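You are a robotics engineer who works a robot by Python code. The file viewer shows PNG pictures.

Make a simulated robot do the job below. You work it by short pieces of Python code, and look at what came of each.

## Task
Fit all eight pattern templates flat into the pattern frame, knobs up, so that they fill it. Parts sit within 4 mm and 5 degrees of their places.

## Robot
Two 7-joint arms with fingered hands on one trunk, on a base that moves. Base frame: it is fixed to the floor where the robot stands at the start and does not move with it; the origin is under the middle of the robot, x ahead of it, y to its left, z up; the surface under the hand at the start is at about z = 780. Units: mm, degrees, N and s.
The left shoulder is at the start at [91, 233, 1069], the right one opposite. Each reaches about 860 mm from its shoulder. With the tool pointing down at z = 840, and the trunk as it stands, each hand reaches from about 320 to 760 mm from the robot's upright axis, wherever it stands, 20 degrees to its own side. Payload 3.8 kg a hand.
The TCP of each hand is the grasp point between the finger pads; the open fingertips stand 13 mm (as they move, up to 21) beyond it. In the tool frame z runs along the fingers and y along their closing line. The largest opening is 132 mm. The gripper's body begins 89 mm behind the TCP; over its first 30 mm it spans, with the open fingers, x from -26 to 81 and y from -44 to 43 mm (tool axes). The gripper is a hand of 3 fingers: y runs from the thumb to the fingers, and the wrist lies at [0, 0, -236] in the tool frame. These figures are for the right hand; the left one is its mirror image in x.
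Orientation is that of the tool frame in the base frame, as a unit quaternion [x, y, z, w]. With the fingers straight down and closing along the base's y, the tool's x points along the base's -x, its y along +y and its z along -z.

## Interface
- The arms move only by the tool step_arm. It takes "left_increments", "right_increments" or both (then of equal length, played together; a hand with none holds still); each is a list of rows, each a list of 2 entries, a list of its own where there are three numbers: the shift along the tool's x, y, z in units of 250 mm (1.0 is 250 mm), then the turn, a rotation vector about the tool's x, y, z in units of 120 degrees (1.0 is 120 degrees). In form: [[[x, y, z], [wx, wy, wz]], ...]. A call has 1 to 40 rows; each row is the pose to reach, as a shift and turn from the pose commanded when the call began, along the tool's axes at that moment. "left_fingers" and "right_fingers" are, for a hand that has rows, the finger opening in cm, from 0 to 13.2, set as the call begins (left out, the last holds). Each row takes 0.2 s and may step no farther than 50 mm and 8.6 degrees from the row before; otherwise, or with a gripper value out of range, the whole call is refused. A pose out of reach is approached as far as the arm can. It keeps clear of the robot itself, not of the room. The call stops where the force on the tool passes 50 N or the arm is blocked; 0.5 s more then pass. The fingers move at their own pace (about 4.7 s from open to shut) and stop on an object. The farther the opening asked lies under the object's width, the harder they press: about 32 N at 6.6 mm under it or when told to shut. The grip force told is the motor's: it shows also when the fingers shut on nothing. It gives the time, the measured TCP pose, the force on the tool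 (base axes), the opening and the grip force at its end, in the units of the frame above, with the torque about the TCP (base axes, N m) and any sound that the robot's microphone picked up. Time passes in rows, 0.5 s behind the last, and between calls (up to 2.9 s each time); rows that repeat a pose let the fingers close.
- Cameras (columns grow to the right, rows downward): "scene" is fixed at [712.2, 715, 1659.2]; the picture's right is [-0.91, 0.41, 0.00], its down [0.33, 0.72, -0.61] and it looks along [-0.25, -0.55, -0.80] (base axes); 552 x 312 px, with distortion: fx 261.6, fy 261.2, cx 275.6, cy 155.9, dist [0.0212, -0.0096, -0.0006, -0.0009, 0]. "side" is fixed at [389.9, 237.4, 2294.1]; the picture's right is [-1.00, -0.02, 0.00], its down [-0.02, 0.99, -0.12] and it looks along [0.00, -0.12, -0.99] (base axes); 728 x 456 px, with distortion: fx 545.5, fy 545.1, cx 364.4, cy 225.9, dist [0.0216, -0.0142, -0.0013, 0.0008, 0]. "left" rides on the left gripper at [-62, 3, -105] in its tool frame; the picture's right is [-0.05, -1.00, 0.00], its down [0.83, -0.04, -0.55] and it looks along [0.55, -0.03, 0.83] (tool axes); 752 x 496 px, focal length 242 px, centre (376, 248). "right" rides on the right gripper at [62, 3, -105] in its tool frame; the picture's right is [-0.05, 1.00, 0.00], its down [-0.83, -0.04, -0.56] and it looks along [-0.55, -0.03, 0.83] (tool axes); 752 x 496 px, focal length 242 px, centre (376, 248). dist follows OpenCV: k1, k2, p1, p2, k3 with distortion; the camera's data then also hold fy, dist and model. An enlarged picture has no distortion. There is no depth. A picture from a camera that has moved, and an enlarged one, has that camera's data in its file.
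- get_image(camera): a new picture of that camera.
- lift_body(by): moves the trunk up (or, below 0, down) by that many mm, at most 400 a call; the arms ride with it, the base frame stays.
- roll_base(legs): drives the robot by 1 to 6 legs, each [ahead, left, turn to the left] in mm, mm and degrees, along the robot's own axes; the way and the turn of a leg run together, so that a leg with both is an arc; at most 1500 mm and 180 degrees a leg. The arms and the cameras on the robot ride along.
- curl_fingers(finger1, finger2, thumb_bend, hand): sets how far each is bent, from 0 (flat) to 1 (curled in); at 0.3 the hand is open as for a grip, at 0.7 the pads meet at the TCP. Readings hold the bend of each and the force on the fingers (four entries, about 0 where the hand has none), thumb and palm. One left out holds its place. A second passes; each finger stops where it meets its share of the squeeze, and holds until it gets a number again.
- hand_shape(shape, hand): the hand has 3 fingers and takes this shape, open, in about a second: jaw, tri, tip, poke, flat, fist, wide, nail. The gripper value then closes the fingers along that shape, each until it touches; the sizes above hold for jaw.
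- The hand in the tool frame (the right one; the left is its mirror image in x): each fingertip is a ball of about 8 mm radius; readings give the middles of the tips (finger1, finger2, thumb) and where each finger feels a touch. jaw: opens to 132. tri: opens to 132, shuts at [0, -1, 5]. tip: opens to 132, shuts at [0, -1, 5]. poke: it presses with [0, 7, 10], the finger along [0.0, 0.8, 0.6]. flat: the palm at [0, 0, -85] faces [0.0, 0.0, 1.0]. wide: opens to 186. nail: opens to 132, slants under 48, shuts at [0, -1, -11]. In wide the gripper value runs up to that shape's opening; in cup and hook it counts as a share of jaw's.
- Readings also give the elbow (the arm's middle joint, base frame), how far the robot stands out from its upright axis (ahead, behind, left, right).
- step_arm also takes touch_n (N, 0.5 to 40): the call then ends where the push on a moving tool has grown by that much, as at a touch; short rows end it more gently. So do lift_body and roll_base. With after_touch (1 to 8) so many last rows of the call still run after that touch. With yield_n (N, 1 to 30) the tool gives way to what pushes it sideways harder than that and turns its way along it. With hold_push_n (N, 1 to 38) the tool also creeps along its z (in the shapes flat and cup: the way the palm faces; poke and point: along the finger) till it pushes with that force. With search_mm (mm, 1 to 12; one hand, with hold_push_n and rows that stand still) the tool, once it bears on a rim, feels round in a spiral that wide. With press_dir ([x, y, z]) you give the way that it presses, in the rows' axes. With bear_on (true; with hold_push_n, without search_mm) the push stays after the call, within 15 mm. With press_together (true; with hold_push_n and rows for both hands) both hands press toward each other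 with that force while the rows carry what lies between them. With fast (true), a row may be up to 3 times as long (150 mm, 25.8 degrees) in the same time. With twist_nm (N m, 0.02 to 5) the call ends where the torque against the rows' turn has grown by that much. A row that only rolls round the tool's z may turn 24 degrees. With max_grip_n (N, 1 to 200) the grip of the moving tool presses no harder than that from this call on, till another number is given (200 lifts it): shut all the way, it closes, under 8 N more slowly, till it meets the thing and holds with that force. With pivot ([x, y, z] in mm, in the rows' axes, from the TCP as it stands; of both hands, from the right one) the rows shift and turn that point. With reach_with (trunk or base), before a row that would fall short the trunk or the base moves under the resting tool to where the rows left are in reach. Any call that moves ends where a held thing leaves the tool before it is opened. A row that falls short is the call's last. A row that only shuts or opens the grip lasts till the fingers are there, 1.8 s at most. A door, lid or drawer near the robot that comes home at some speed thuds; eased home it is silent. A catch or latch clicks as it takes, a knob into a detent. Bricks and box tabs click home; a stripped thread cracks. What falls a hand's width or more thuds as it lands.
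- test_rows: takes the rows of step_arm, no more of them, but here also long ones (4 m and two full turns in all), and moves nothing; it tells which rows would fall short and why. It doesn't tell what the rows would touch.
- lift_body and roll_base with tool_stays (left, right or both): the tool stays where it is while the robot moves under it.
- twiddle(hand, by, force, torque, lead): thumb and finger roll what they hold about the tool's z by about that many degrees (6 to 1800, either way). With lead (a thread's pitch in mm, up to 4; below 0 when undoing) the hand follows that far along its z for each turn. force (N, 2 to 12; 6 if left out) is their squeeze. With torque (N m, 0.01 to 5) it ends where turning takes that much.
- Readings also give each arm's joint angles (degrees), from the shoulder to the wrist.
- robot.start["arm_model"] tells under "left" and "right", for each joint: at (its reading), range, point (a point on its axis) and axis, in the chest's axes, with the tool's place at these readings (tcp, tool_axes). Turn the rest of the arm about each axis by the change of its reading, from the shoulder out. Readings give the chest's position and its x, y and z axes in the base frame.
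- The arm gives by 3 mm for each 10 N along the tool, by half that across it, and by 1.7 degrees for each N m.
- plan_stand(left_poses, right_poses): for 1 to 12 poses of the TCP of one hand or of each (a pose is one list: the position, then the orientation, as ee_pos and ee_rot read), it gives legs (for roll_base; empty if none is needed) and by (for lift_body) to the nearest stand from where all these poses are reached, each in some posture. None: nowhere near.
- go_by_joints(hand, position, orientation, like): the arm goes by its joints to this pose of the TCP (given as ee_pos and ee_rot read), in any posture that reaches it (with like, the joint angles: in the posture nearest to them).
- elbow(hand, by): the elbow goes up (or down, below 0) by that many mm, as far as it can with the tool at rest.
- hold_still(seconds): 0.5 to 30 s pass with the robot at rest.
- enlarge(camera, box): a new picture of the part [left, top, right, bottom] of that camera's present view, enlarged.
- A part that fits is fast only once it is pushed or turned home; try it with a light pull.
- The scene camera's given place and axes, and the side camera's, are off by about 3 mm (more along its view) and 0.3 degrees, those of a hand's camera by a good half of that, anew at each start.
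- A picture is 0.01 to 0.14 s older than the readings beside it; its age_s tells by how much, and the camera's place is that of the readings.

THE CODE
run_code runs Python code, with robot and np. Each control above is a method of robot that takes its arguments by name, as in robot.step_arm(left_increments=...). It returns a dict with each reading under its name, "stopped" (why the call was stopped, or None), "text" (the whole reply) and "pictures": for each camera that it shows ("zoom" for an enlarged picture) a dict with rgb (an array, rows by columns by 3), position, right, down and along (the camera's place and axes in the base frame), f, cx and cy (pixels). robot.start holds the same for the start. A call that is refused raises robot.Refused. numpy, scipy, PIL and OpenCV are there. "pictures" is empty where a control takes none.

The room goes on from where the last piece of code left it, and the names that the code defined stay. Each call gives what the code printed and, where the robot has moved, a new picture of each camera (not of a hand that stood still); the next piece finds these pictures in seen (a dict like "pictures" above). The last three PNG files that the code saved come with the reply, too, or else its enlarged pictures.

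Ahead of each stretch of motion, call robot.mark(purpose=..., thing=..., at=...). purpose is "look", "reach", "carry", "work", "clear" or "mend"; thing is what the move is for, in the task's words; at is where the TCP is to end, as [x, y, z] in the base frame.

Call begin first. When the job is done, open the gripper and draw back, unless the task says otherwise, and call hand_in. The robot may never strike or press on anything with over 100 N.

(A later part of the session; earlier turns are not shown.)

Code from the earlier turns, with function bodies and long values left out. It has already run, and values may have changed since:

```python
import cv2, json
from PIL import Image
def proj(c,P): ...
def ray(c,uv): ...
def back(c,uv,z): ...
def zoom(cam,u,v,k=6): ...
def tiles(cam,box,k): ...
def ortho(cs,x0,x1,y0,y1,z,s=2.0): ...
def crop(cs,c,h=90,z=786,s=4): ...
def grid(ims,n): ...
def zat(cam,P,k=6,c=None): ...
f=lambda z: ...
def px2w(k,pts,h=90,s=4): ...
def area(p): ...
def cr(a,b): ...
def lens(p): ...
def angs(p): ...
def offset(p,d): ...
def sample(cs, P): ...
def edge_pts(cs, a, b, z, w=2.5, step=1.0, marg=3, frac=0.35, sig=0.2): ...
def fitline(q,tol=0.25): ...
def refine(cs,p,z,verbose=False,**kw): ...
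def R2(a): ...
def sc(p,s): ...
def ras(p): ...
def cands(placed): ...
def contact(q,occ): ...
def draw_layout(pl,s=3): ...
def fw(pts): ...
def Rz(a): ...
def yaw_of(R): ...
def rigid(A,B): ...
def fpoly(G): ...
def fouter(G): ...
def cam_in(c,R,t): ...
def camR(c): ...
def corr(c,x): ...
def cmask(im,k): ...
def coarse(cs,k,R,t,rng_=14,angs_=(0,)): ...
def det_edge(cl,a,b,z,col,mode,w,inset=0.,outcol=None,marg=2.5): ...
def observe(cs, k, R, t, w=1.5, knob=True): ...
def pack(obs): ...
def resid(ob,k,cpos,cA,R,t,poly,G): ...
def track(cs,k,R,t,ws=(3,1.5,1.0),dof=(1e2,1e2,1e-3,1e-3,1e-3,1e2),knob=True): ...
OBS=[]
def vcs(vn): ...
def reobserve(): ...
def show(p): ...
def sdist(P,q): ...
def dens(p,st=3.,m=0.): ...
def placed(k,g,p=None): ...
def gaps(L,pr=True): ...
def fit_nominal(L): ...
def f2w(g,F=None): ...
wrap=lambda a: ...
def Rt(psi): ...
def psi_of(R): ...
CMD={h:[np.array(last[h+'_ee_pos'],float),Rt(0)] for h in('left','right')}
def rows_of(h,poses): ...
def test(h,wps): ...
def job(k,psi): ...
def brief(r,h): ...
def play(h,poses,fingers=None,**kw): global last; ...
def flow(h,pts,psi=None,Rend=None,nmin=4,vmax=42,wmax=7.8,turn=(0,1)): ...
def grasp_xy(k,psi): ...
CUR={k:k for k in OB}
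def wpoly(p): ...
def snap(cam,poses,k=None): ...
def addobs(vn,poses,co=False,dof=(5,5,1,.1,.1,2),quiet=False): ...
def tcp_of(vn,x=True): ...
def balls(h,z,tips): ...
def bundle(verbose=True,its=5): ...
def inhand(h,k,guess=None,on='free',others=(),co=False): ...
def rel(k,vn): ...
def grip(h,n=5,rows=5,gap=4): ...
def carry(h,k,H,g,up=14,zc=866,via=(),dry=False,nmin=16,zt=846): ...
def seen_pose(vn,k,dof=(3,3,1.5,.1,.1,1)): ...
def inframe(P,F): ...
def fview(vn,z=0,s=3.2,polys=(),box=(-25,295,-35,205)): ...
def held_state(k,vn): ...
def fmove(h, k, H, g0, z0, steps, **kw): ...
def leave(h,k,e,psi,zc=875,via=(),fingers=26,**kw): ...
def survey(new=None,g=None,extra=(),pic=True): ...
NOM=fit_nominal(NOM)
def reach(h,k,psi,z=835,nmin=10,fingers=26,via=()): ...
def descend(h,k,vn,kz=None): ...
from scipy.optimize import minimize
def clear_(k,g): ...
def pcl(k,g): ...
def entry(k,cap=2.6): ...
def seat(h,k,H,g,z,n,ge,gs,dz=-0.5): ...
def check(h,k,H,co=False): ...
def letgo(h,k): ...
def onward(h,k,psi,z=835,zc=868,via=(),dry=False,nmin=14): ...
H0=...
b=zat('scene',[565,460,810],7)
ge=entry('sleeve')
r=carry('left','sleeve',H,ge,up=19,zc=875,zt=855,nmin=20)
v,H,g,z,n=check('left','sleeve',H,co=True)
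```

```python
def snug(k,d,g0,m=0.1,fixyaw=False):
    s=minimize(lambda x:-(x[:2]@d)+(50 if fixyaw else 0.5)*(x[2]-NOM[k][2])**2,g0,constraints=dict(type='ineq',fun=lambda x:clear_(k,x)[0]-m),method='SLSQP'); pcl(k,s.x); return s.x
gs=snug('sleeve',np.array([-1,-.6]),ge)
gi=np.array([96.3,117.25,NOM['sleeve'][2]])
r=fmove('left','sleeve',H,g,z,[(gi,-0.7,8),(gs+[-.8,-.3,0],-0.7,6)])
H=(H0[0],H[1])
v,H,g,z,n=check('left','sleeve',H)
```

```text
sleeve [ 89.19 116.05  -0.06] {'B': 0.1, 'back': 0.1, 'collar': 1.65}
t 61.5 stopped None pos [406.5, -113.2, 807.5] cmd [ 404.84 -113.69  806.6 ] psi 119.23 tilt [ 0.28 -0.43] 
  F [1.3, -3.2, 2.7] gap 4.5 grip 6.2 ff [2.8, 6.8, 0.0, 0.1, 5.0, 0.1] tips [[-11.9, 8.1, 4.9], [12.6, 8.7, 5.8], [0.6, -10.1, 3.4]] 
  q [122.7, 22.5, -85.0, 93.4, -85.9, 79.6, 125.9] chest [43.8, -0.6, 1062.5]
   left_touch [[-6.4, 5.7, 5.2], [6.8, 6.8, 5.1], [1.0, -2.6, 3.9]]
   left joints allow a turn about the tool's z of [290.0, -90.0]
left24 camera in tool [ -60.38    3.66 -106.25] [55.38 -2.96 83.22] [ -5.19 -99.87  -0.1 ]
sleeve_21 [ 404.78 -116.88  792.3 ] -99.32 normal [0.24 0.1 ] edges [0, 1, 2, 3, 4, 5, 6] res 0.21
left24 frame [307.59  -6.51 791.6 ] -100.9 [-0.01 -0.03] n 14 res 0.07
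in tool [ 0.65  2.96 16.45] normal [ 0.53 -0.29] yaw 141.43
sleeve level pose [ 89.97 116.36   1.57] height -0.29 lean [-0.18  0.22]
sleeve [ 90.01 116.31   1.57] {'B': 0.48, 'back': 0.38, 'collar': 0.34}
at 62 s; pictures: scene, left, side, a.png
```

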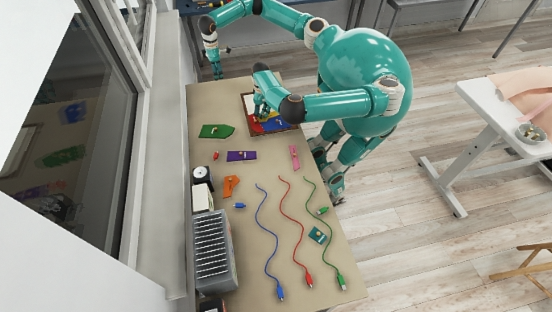

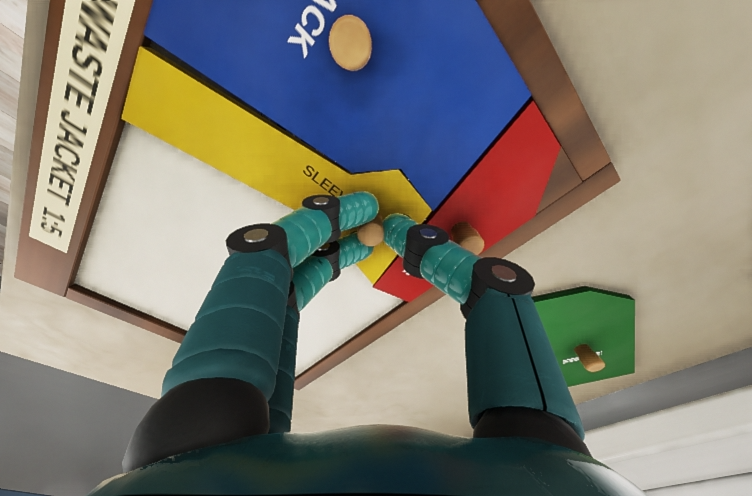

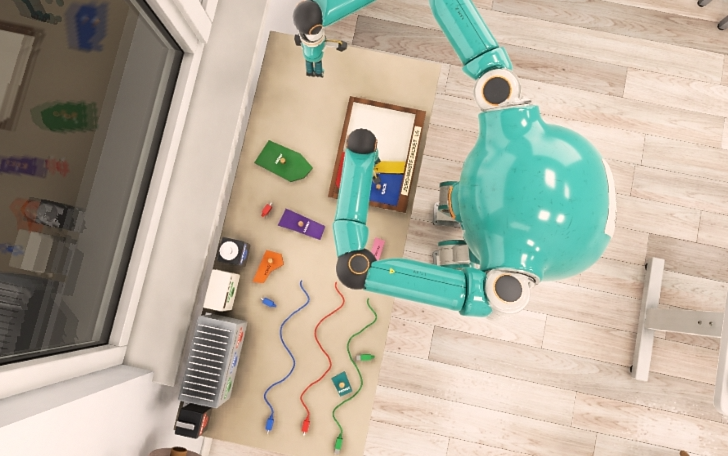

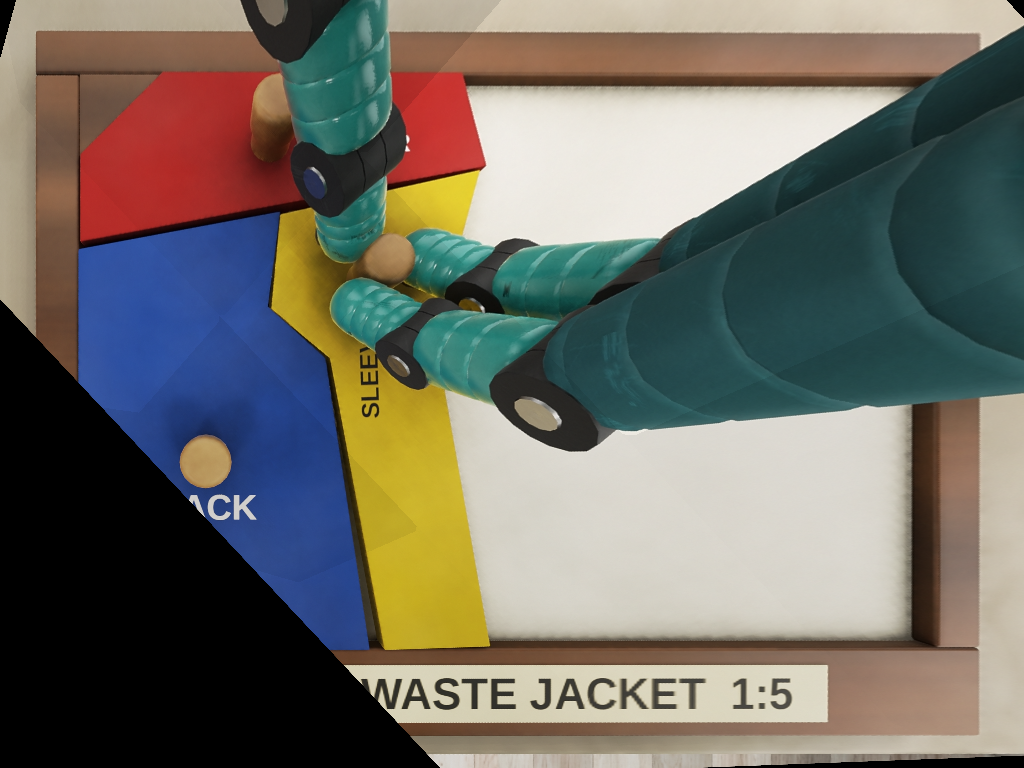

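```python
robot.mark(purpose='work',thing='SLEEVE pattern template',at=[float(x) for x in CMD['left'][0].round(1)])
r=fmove('left','sleeve',H,g,z,[(g+[0.5,0.2,-2.8],z+0.4,4)])
v,H,g,z,n=check('left','sleeve',H)
```

```text
t 62.6 stopped None pos [406.6, -113.6, 807.7] cmd [ 405.04 -114.33  807.  ] psi 116.4 tilt [0.16 0.04] 
  F [0.9, -1.3, 0.5] gap 4.6 grip 6.7 ff [3.4, 6.1, 0.0, 0.0, 5.5, 0.0] tips [[-11.8, 8.1, 4.2], [12.6, 8.7, 5.8], [-0.2, -10.5, 4.3]] 
  q [122.7, 22.1, -84.9, 92.8, -85.7, 80.0, 122.9] chest [43.8, -0.3, 1062.5]
   left_touch [[-5.6, 6.5, 5.7], [6.0, 5.9, 5.1], [0.0, -3.2, 4.0]]
   left joints allow a turn about the tool's z of [290.0, -50.0]
left25 camera in tool [ -60.07    4.13 -105.85] [55.34 -2.75 83.25] [ -5.19 -99.86   0.14]
sleeve_22 [ 404.24 -117.42  791.91] -99.77 normal [0.31 0.23] edges [0, 1, 2, 3, 4, 5, 6] res 0.25
left25 frame [307.32  -6.8  791.25] -101.11 [ 0.02 -0.07] n 14 res 0.07
in tool [ 0.52  2.75 16.58] normal [-0.07 -0.4 ] yaw 143.82
sleeve level pose [ 89.79 116.47   1.34] height -0.19 lean [-0.34  0.23]
sleeve [ 89.86 116.43   1.34] {'B': 0.57, 'back': 0.29, 'collar': 0.37}
at 63 s; pictures: scene, side, a.png
```

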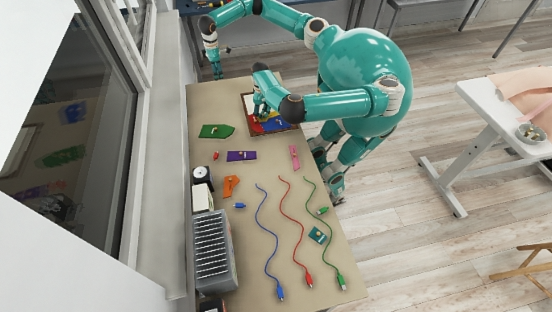

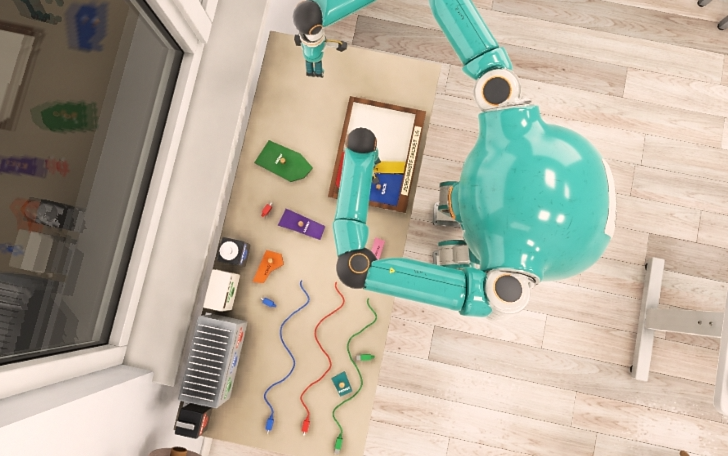

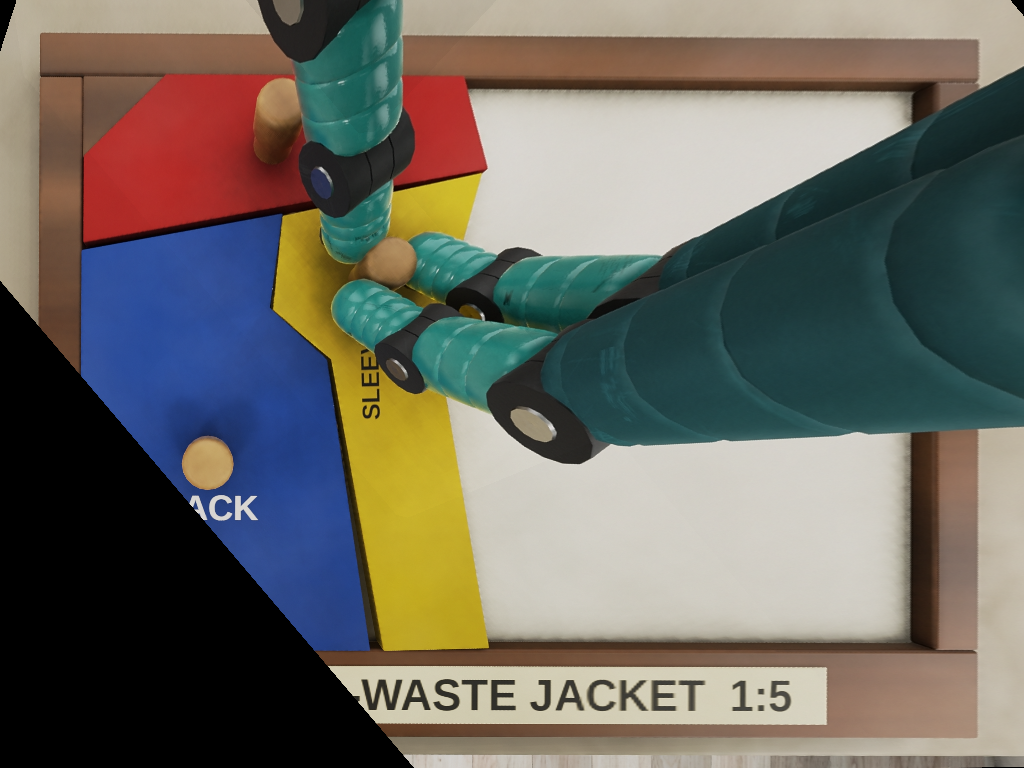

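```python
r=fmove('left','sleeve',H,g,z,[(g+[0.9,0.5,-1.2],z+2.4,3),(g+[0.7,0.4,-2.5],z+2.4,2),(g+[0.0,0.0,-2.5],z+0.2,3)])
v,H,g,z,n=check('left','sleeve',(H[0]@Rz(1),H[1]))
```

```text
t 64.5 stopped None pos [406.6, -115.6, 808.6] cmd [ 405.11 -114.43  807.2 ] psi 113.83 tilt [ 0.13 -0.22] 
  F [1.9, -2.3, 0.4] gap 4.1 grip 0.8 ff [1.5, 4.2, 0.0, 0.0, 1.5, 0.0] tips [[-12.7, 8.4, 5.2], [12.6, 8.7, 5.8], [0.1, -11.9, 3.7]] 
  q [122.7, 22.3, -84.8, 93.0, -85.8, 80.1, 120.3] chest [43.9, -0.4, 1062.5]
   left_touch [[-6.3, 6.1, 4.8], [5.1, 6.7, 5.9], [0.5, -4.0, 5.4]]
   left joints allow a turn about the tool's z of [290.0, -50.0]
left26 camera in tool [ -63.15    2.68 -106.18] [55.42 -3.08 83.19] [ -5.15 -99.86  -0.27]
sleeve_23 [ 404.91 -115.71  792.69] -100.43 normal [0.19 0.62] edges [0, 1, 2, 3, 4, 5, 6] res 0.26
left26 frame [307.58  -5.76 791.48] -100.86 [-0.09 -0.02] n 14 res 0.07
in tool [ 0.48  2.43 17.1 ] normal [-0.22 -0.55] yaw 145.74
sleeve level pose [ 89.51 116.35   0.42] height 0.07 lean [-0.68  0.16]
sleeve [ 89.64 116.31   0.42] {'B': 0.39, 'back': 0.37, 'collar': 1.12}
at 65 s; pictures: scene, side, a.png
```

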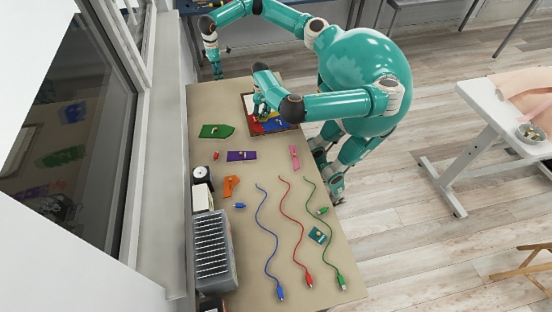

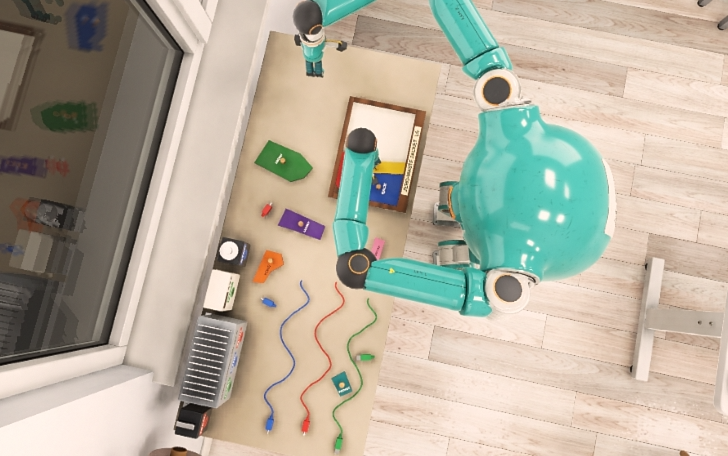

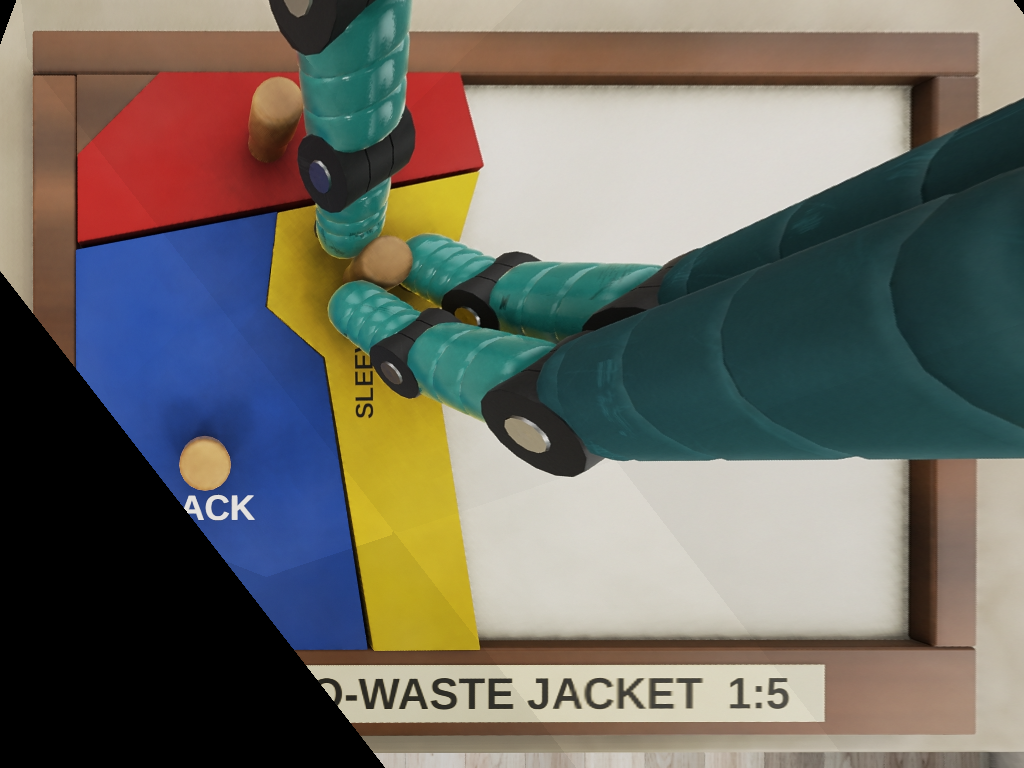

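```python
letgo('left','sleeve'); r=onward('left','yoke',25,via=[[560,120,875]])
survey('sleeve',g)
vy=snap('left',['yoke']); addobs(vy,['yoke'])
b=zat('scene',[690,150,860],4); Image.fromarray(b['rgb']).save('b.png')
print(test('right',job('front',50))['text'].split('\n')[0])
```

```text
t 65.5 stopped None pos [405.1, -114.4, 809.5] cmd [ 405.11 -114.43  807.2 ] psi 113.83 tilt [ 0.1  -0.06] 
  F [0.2, 0.2, -0.2] gap 25.3 grip 0.0 ff [0.0, 0.0, 0.0, 0.1, 0.0, 0.0] tips [[-12.1, 20.2, 5.4], [12.0, 19.1, 5.5], [0.1, -21.1, 4.4]] 
  q [122.6, 22.3, -84.8, 93.1, -85.8, 80.1, 120.3] chest [43.8, -0.2, 1062.5]
   left_mean force [0.44, -0.91, 0.29]
   right_mean force [-0.08, -0.01, -0.07]
   left joints allow a turn about the tool's z of [290.0, -50.0]
16 rows every row is in reach
t 69.2 stopped None pos [652.9, 150.1, 836.5] cmd [652.44 149.46 835.  ] psi 24.96 tilt [0.11 0.02] 
  F [0.8, 0.7, -0.3] gap 25.3 grip 0.1 ff [0.0, 0.0, 0.0, 0.0, 0.0, 0.0] tips [[-12.1, 20.2, 5.4], [12.0, 19.1, 5.5], [0.0, -21.8, 4.8]] 
  q [114.1, 44.8, -78.5, 59.3, -85.6, 87.8, -25.7] chest [43.9, -0.2, 1062.3]
   left joints allow a turn about the tool's z of [140.0, -200.0]
frame [305.8   -6.99 791.58] -100.82 was [305.9   -7.06 791.58]
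back [40.59 61.4   0.11] off nominal [-0.46 -0.44 -0.  ] edges [0, 1, 2, 3, 4, 5] res 0.15
collar [ 60.25 158.59  -0.07] off nominal [-0.02  0.63  0.03] edges [0, 1, 2, 3, 4] res 0.15
sleeve [ 89.65 116.35   0.33] off nominal [-1.28 -0.61  0.61] edges [0, 1, 2, 3, 4, 5, 6] res 0.35
back-L 0.56, back-B 0.54, back-collar 1.77, back-sleeve 0.03, collar-L 0.96, collar-T 0.36, collar-C 0.51, collar-sleeve 1.45, sleeve-B 0.42
left27 camera in tool [ -62.02    2.18 -105.38] [55.35 -2.86 83.24] [ -5.16 -99.86   0.01]
left27 yoke [652.27 150.68 786.29] -111.06 [-0.01 -0.  ] n 31 res 0.18
every row is in reach
at 69 s; pictures: scene, left, side, a.png, b.png
```

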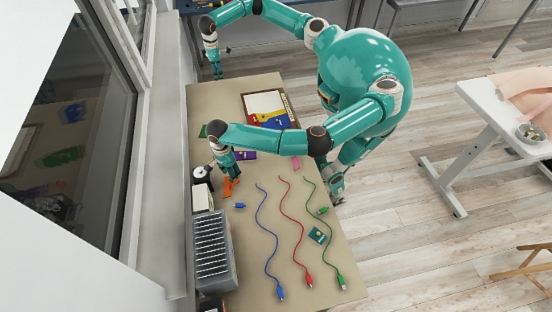

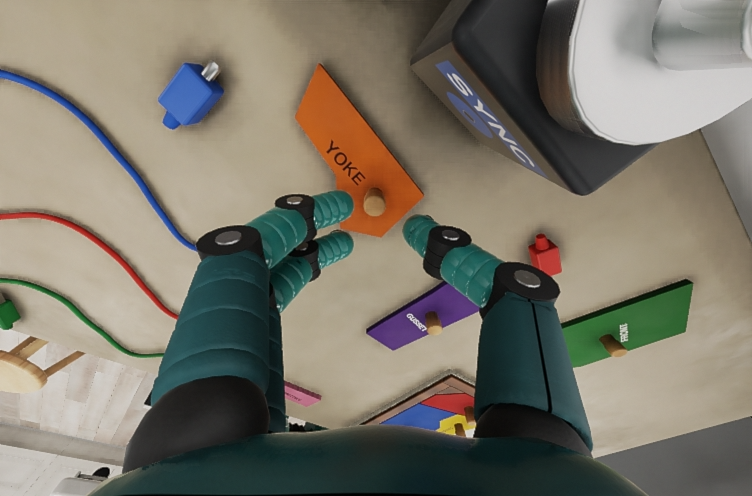

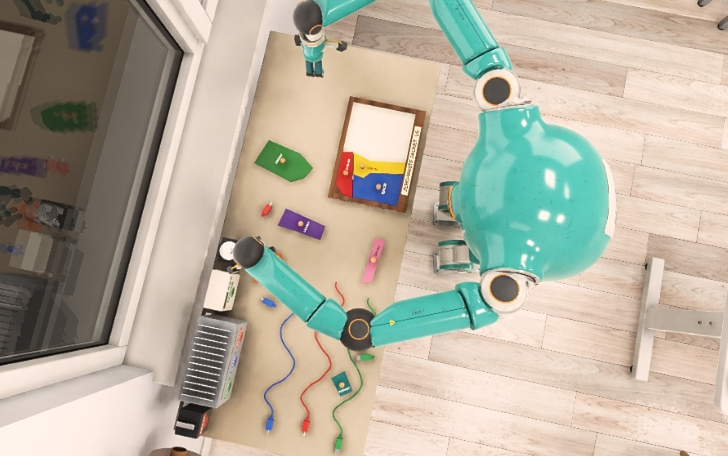

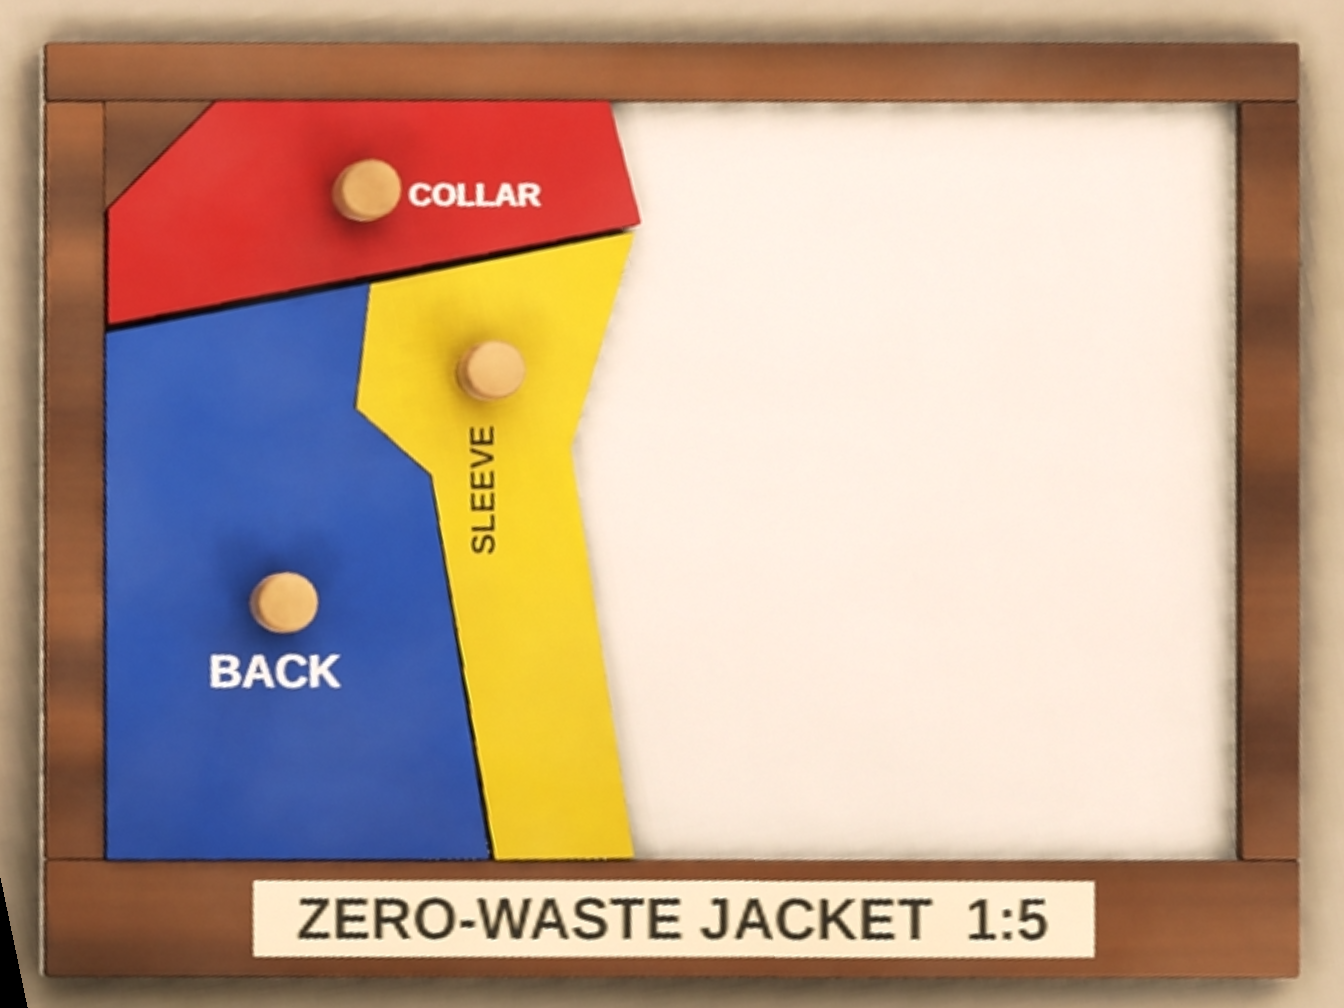

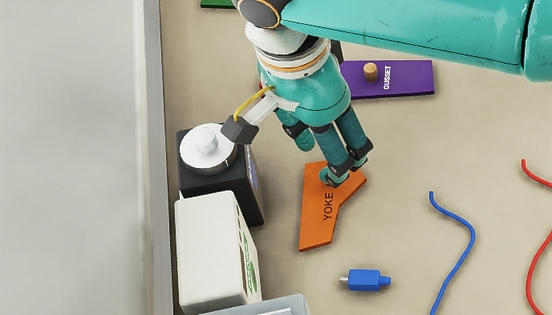

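```python
OBS[:]=[o for o in OBS if o['pose'] not in('sleeve_21','sleeve_22','sleeve_23','back_14','collar_17')]
r=reach('right','front',55,nmin=12)
v=snap('right',['front']); addobs(v,['front'])
r=descend('right','front',v)
if r['stopped'] is None:
    r=grip('right',n=6.5,rows=4,gap=3.6)
    v=inhand('right','front',on='table'); H=rel('front',v); H0=H
Image.fromarray(zoom('right',385,235,4)['rgb']).save('a.png')
```

```text
12 rows every row is in reach
t 72.1 stopped None pos [630.0, -129.7, 834.4] cmd [ 629.57 -130.35  835.  ] psi 54.77 tilt [-0.21  0.15] 
  F [0.1, -0.6, 0.1] gap 26.3 grip 0.1 ff [0.0, 0.0, 0.1, 0.0, 0.0, 0.1] tips [[11.5, 21.0, 4.9], [-12.2, 21.7, 4.9], [0.7, -22.2, 3.8]] 
  q [110.5, 45.3, -71.1, 67.0, 89.3, -91.4, -98.7] chest [41.8, 0.0, 1060.8]
   right joints allow a turn about the tool's z of [270.0, -70.0]
right28 camera in tool [  59.87    4.82 -104.98] [-55.61  -3.09  83.06] [-5.26 99.85  0.19]
right28 front [ 628.27 -128.05  786.19] 59.47 [-0.01 -0.01] n 31 res 0.1
step [ -0.18  -2.42 -32.17]
t 74.0 stopped None pos [630.1, -131.6, 801.2] cmd [ 629.38 -132.77  802.83] psi 55.03 tilt [-0.11  0.2 ] 
  F [1.0, 1.2, -0.9] gap 26.3 grip 0.0 ff [0.0, 0.0, 0.0, 0.1, 0.0, 0.0] tips [[11.5, 21.0, 4.9], [-12.2, 21.7, 4.9], [0.7, -22.2, 3.8]] 
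  q [107.4, 44.8, -71.5, 67.0, 87.5, -88.6, -99.5] chest [41.9, 0.0, 1060.8]
   right joints allow a turn about the tool's z of [270.0, -70.0]
t 75.8 stopped None pos [630.2, -131.8, 801.5] cmd [ 629.38 -132.77  802.83] psi 55.03 tilt [-0.11  0.2 ] 
  F [-0.3, -0.2, 1.2] gap 5.0 grip 4.2 ff [1.6, 2.4, 0.1, 0.0, 3.3, 0.0] tips [[11.9, 8.4, 4.5], [-12.3, 10.4, 4.5], [1.3, -9.6, 3.6]] 
  q [107.4, 44.8, -71.4, 67.0, 87.5, -88.6, -99.5] chest [41.9, 0.0, 1060.8]
   left_mean force [0.03, 0.1, 0.17]
   right_mean force [0.15, -0.15, -0.17]
   right_touch [[4.9, 6.4, 4.6], [-5.6, 8.3, 5.6], [-1.3, -3.0, 4.0]]
   right joints allow a turn about the tool's z of [270.0, -70.0]
right29 camera in tool [  61.2     4.05 -105.7 ] [-55.19  -2.99  83.34] [-5.09 99.87  0.21]
front_24 [ 627.38 -129.1   786.49] 59.43 normal [0.02 0.05] edges [1, 2, 3, 4, 5] res 0.06
in tool [-0.08  3.14 15.57] normal [-0.01  0.15] yaw 4.36
at 76 s; pictures: scene, right, side, a.png
```

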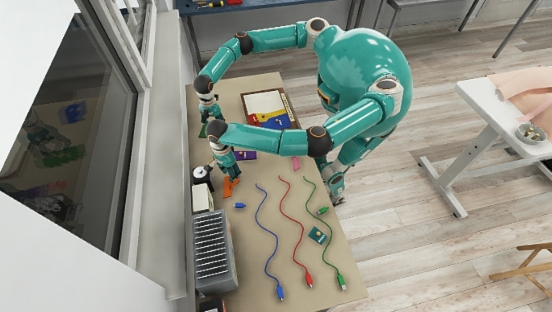

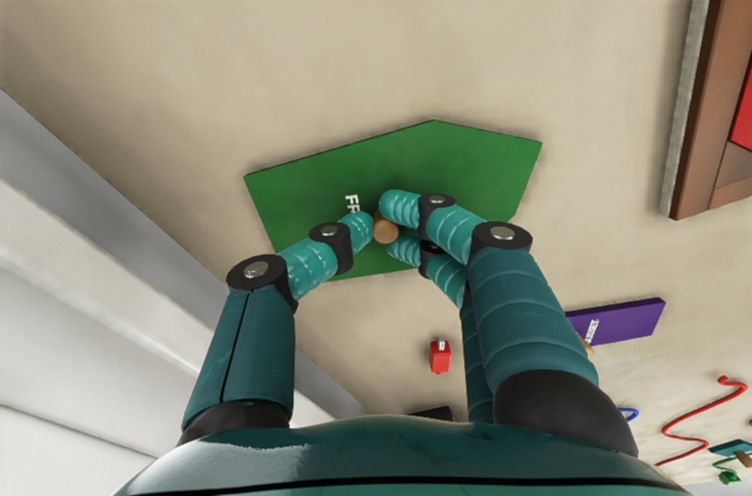

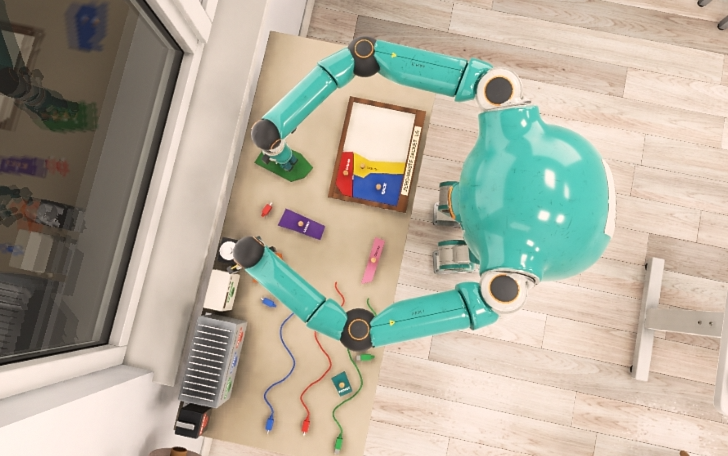

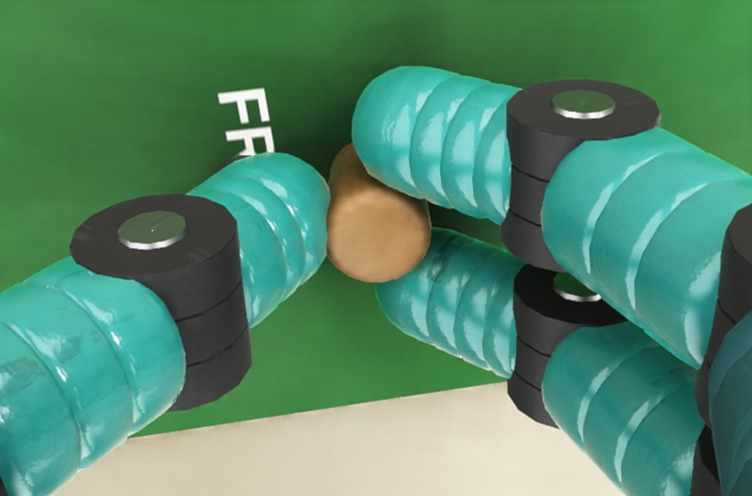

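```python
ge=entry('front',2.4)
r=carry('right','front',H,ge,up=15,zc=864)
v,H,g,z,n=check('right','front',H,co=True)
```

```text
front [160.49  72.19   0.  ] {'B': 2.49, 'collar': 2.56, 'sleeve': 2.81}
33 rows, psi -105.3 every row is in reach
t 82.6 stopped None pos [344.3, -177.0, 823.0] cmd [ 343.59 -177.36  823.2 ] psi -105.37 tilt [-0.05  0.25] 
  F [0.0, 0.4, -0.2] gap 4.1 grip 1.6 ff [1.2, 1.9, 0.0, 0.0, 1.6, 0.0] tips [[12.3, 9.6, 3.9], [-12.3, 10.4, 4.5], [0.3, -11.1, 3.8]] 
  q [100.9, 76.6, -70.1, 141.6, 90.1, -84.5, 104.0] chest [43.8, 0.4, 1063.7]
   right_touch [[5.0, 7.0, 4.8], [-6.1, 8.6, 6.7], [-0.9, -3.3, 5.1]]
   right joints allow a turn about the tool's z of [60.0, -270.0]
right30 camera in tool [  62.19    3.04 -104.56] [-55.3   -2.59  83.28] [-5.03 99.87 -0.25]
front_25 [ 347.38 -177.78  806.16] -100.21 normal [1.21 1.04] edges [1, 2, 3, 4, 5] res 0.04
right30 frame [306.61  -5.96 791.72] -100.88 [-0.03  0.01] n 12 res 0.08
in tool [-0.34  2.97 16.31] normal [1.63 0.98] yaw 5.09
front level pose [160.77  72.69   0.67] height 13.38 lean [-1.25  1.01]
front [161.02  72.48   0.67] {'B': 2.48, 'collar': 2.21, 'sleeve': 3.32}
at 83 s; pictures: scene, right, side, a.png
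```

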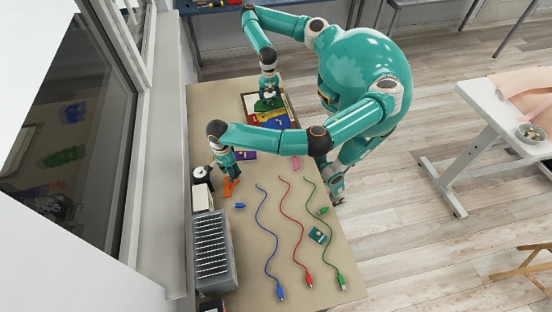

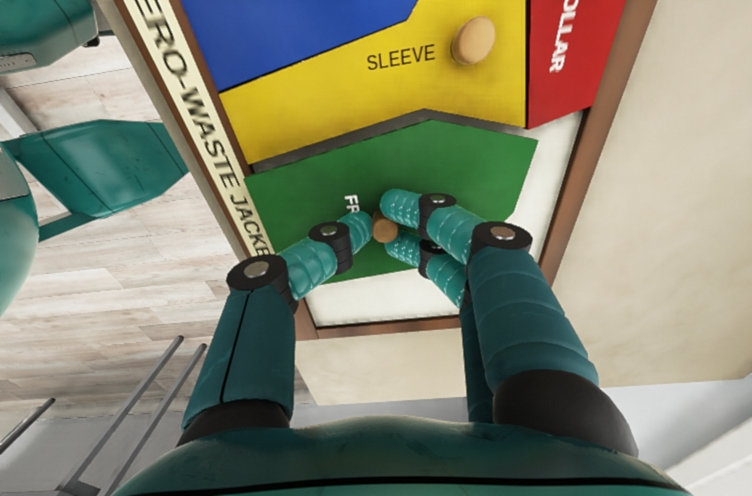

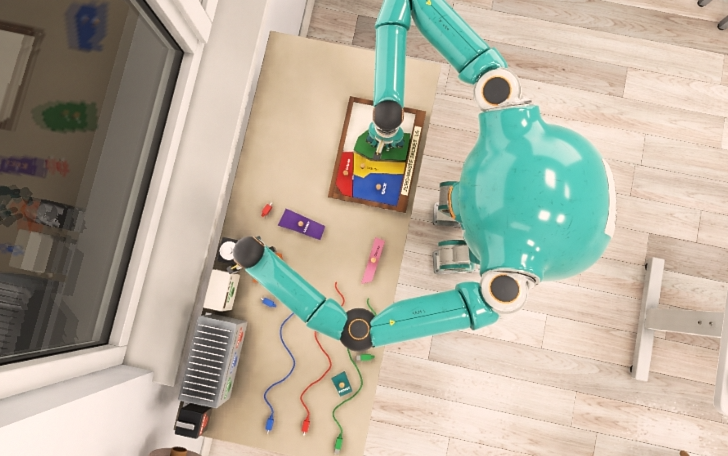

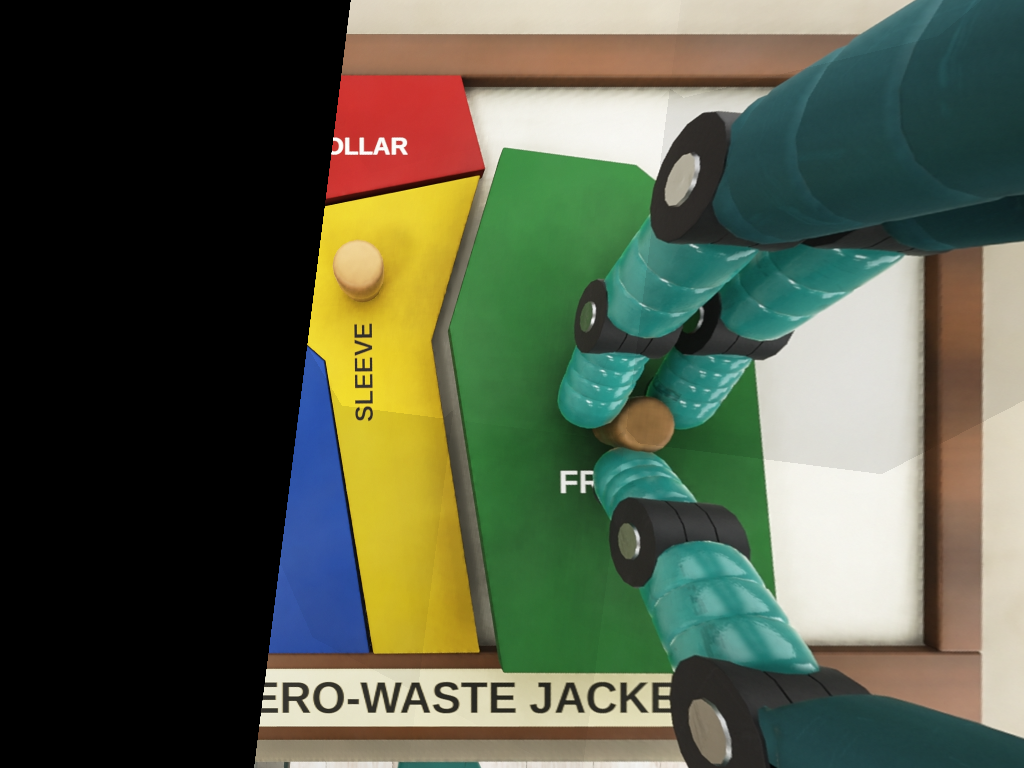

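```python
def seat(h,k,H,g,z,n,ge,gs,dz=-0.4,zs=1.1):
    gi=ge+np.r_[np.radians(n)*17,0]; gm=ge+np.r_[np.radians(n)*8,0]
    return fmove(h,k,H,g,z,[(gi,min(z,9),2),(gm,zs+.4,4),(gs,zs,4),(gs,dz,2)])
def check(h,k,H,co=False):
    v=inhand(h,k,H,others=['frame'],co=co); H=rel(k,v); g,z,n=held_state(k,v); pcl(k,g-np.r_[np.radians(n)*11.5,0]); Image.fromarray(fview(v,1.1)).save('a.png')
    if z<7: OBS[:]=[o for o in OBS if o['pose']!=CUR[k]]
    return v,H,g,z,n
print(NOM['front']); snug('front',np.array([-1,-.6]),ge,0.3)
r=seat('right','front',H,g,z,n,ge+[-.3,-.4,-.2],np.array([155.8,69.9,-0.4]))
v,H,g,z,n=check('right','front',(H0[0],H[1]))
```

```text
[158.69  70.79   0.  ]
front [157.42  70.33   0.71] {'B': 0.3, 'collar': 1.88, 'sleeve': 0.3}
t 85.4 stopped None pos [341.7, -170.7, 811.1] cmd [ 341.81 -171.91  809.41] psi -106.26 tilt [0.11 0.23] 
  F [1.4, -0.5, 0.2] gap 4.1 grip 3.7 ff [1.9, 3.4, 0.1, 0.0, 1.7, 0.0] tips [[12.3, 9.6, 3.9], [-11.4, 12.6, 4.8], [-0.4, -9.5, 3.7]] 
  q [99.5, 74.7, -71.2, 141.8, 87.3, -84.2, 106.7] chest [43.9, 0.4, 1063.7]
   right_touch [[5.0, 7.6, 5.2], [-5.4, 8.4, 6.3], [-0.4, -2.7, 4.0]]
   right joints allow a turn about the tool's z of [60.0, -280.0]
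right31 camera in tool [  62.7     3.49 -103.92] [-55.43  -3.08  83.17] [-5.16 99.87  0.26]
front_26 [ 345.72 -171.6   794.14] -100.82 normal [0.62 1.12] edges [1, 2, 3, 4, 5] res 0.22
right31 frame [306.45  -5.02 792.06] -100.87 [0.02 0.03] n 12 res 0.07
in tool [-0.47  4.1  15.91] normal [1.48 0.24] yaw 5.44
front level pose [155.93  70.06   0.06] height 0.98 lean [-1.19  0.38]
front [156.17  69.98   0.06] {'B': 0.31, 'collar': 1.82, 'sleeve': -1.68}
at 85 s; pictures: scene, right, side, a.png
```

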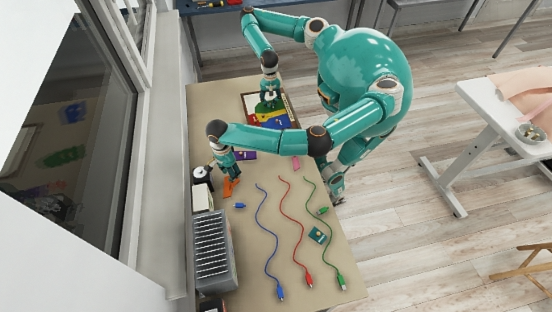

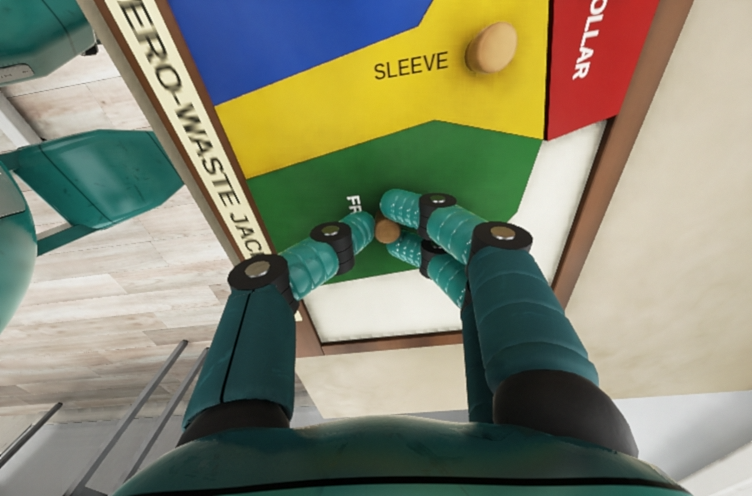

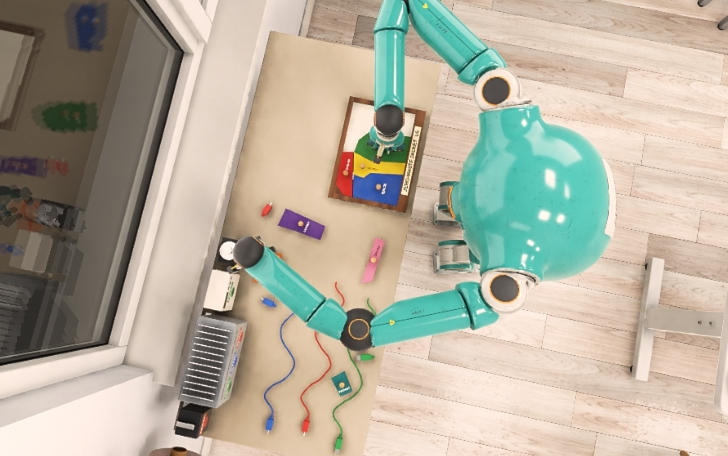

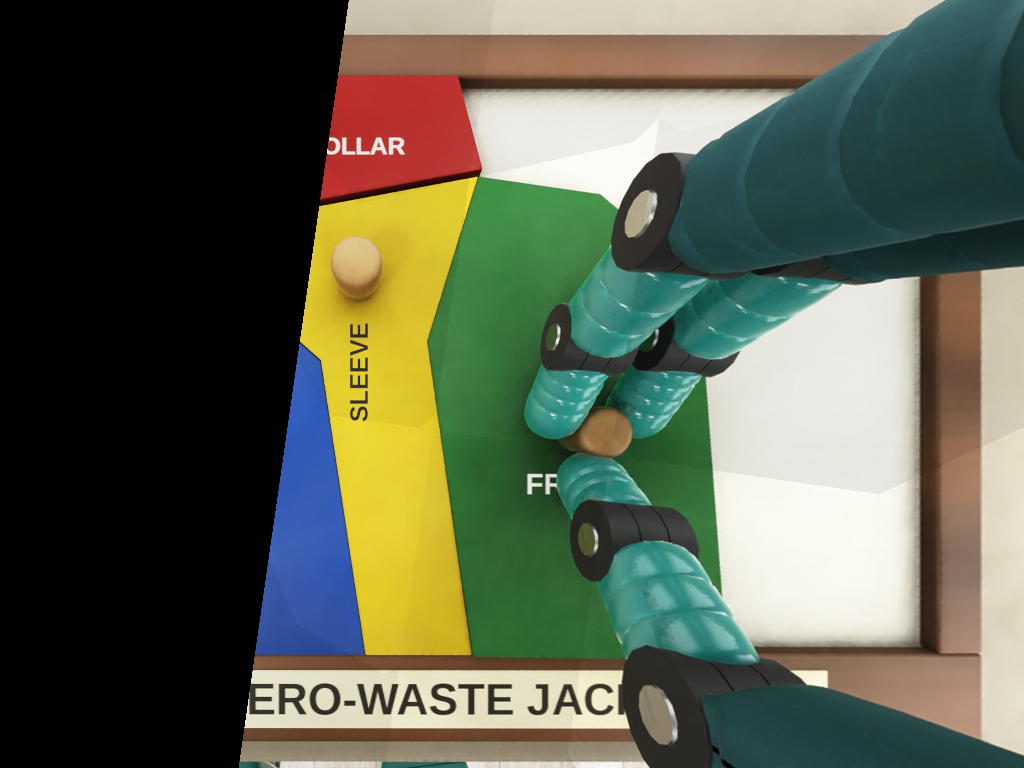

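```python
def leave(h,k,e,psi,zc=875,via=(),fingers=26,sink=0,**kw):
    p0=CMD[h][0]; e=np.array(e,float)
    poses=[(p0-[0,0,sink],CMD[h][1])]*3+flow(h,[p0+[0,0,28],np.r_[p0[:2],zc],*via,np.r_[e[:2],max(zc,e[2]-.01)],e],psi,turn=(0.12,0.95),**kw)
    tr=robot.test_rows(**{h+'_increments':rows_of(h,poses)})['text']; print(len(poses),'rows',tr.split('\n')[0])
    if 'every row' not in tr: return None
    robot.mark(purpose='clear',thing=k.upper()+' pattern template',at=[float(x) for x in e.round(1)])
    return play(h,poses,fingers=fingers)
r=leave('right','front',[500,-470,880],-65,zc=865,via=[[430,-280,880]],sink=0.7)
if r:
    survey('front',g)
    for h,k,psi in [('left','yoke',25),('left','facing',70),('left','gusset',-20),('left','gusset',20),('left','pocket',0)]:
        print(h,k,psi,test(h,job(k,psi))['text'].split('\n')[0])
```

```text
16 rows every row is in reach
t 89.9 stopped None pos [498.3, -469.3, 879.9] cmd [ 500. -470.  880.] psi -65.09 tilt [0. 0.] 
  F [-1.0, 0.0, 0.3] gap 26.3 grip 0.1 ff [0.0, 0.0, 0.1, 0.0, 0.1, 0.1] tips [[11.8, 20.8, 4.8], [-12.1, 21.4, 5.3], [0.5, -21.7, 3.8]] 
  q [94.5, 98.6, -65.6, 91.7, 101.3, -87.6, -7.4] chest [44.1, -0.8, 1060.0]
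   right joints allow a turn about the tool's z of [180.0, -160.0]
frame [306.11  -6.98 791.58] -100.89 was [305.9   -7.06 791.58]
back [40.47 61.1   0.16] off nominal [-0.58 -0.74  0.05] edges [0, 1, 2, 3, 4, 5] res 0.12
collar [ 60.13 158.35  -0.  ] off nominal [-0.14  0.39  0.1 ] edges [0, 1, 2, 3, 4] res 0.17
sleeve [ 89.38 116.2   -0.24] off nominal [-1.55 -0.76  0.04] edges [0, 1, 2, 3, 4, 5, 6] res 0.35
front [156.4   69.88   0.1 ] off nominal [-2.29 -0.91  0.1 ] edges [0, 1, 2, 3, 4, 5] res 0.17
back-L 0.50, back-B 0.29, back-collar 1.79, back-sleeve 0.03, collar-L 0.88, collar-T 0.61, collar-C 0.61, collar-sleeve 1.76, collar-front 1.83, sleeve-B 0.24, front-B 0.19, front-sleeve 0.02
left yoke 25 every row is in reach
left facing 70 every row is in reach
left gusset -20 every row is in reach
left gusset 20 every row is in reach
left pocket 0 every row is in reach
at 90 s; pictures: scene, right, side, a.png
```

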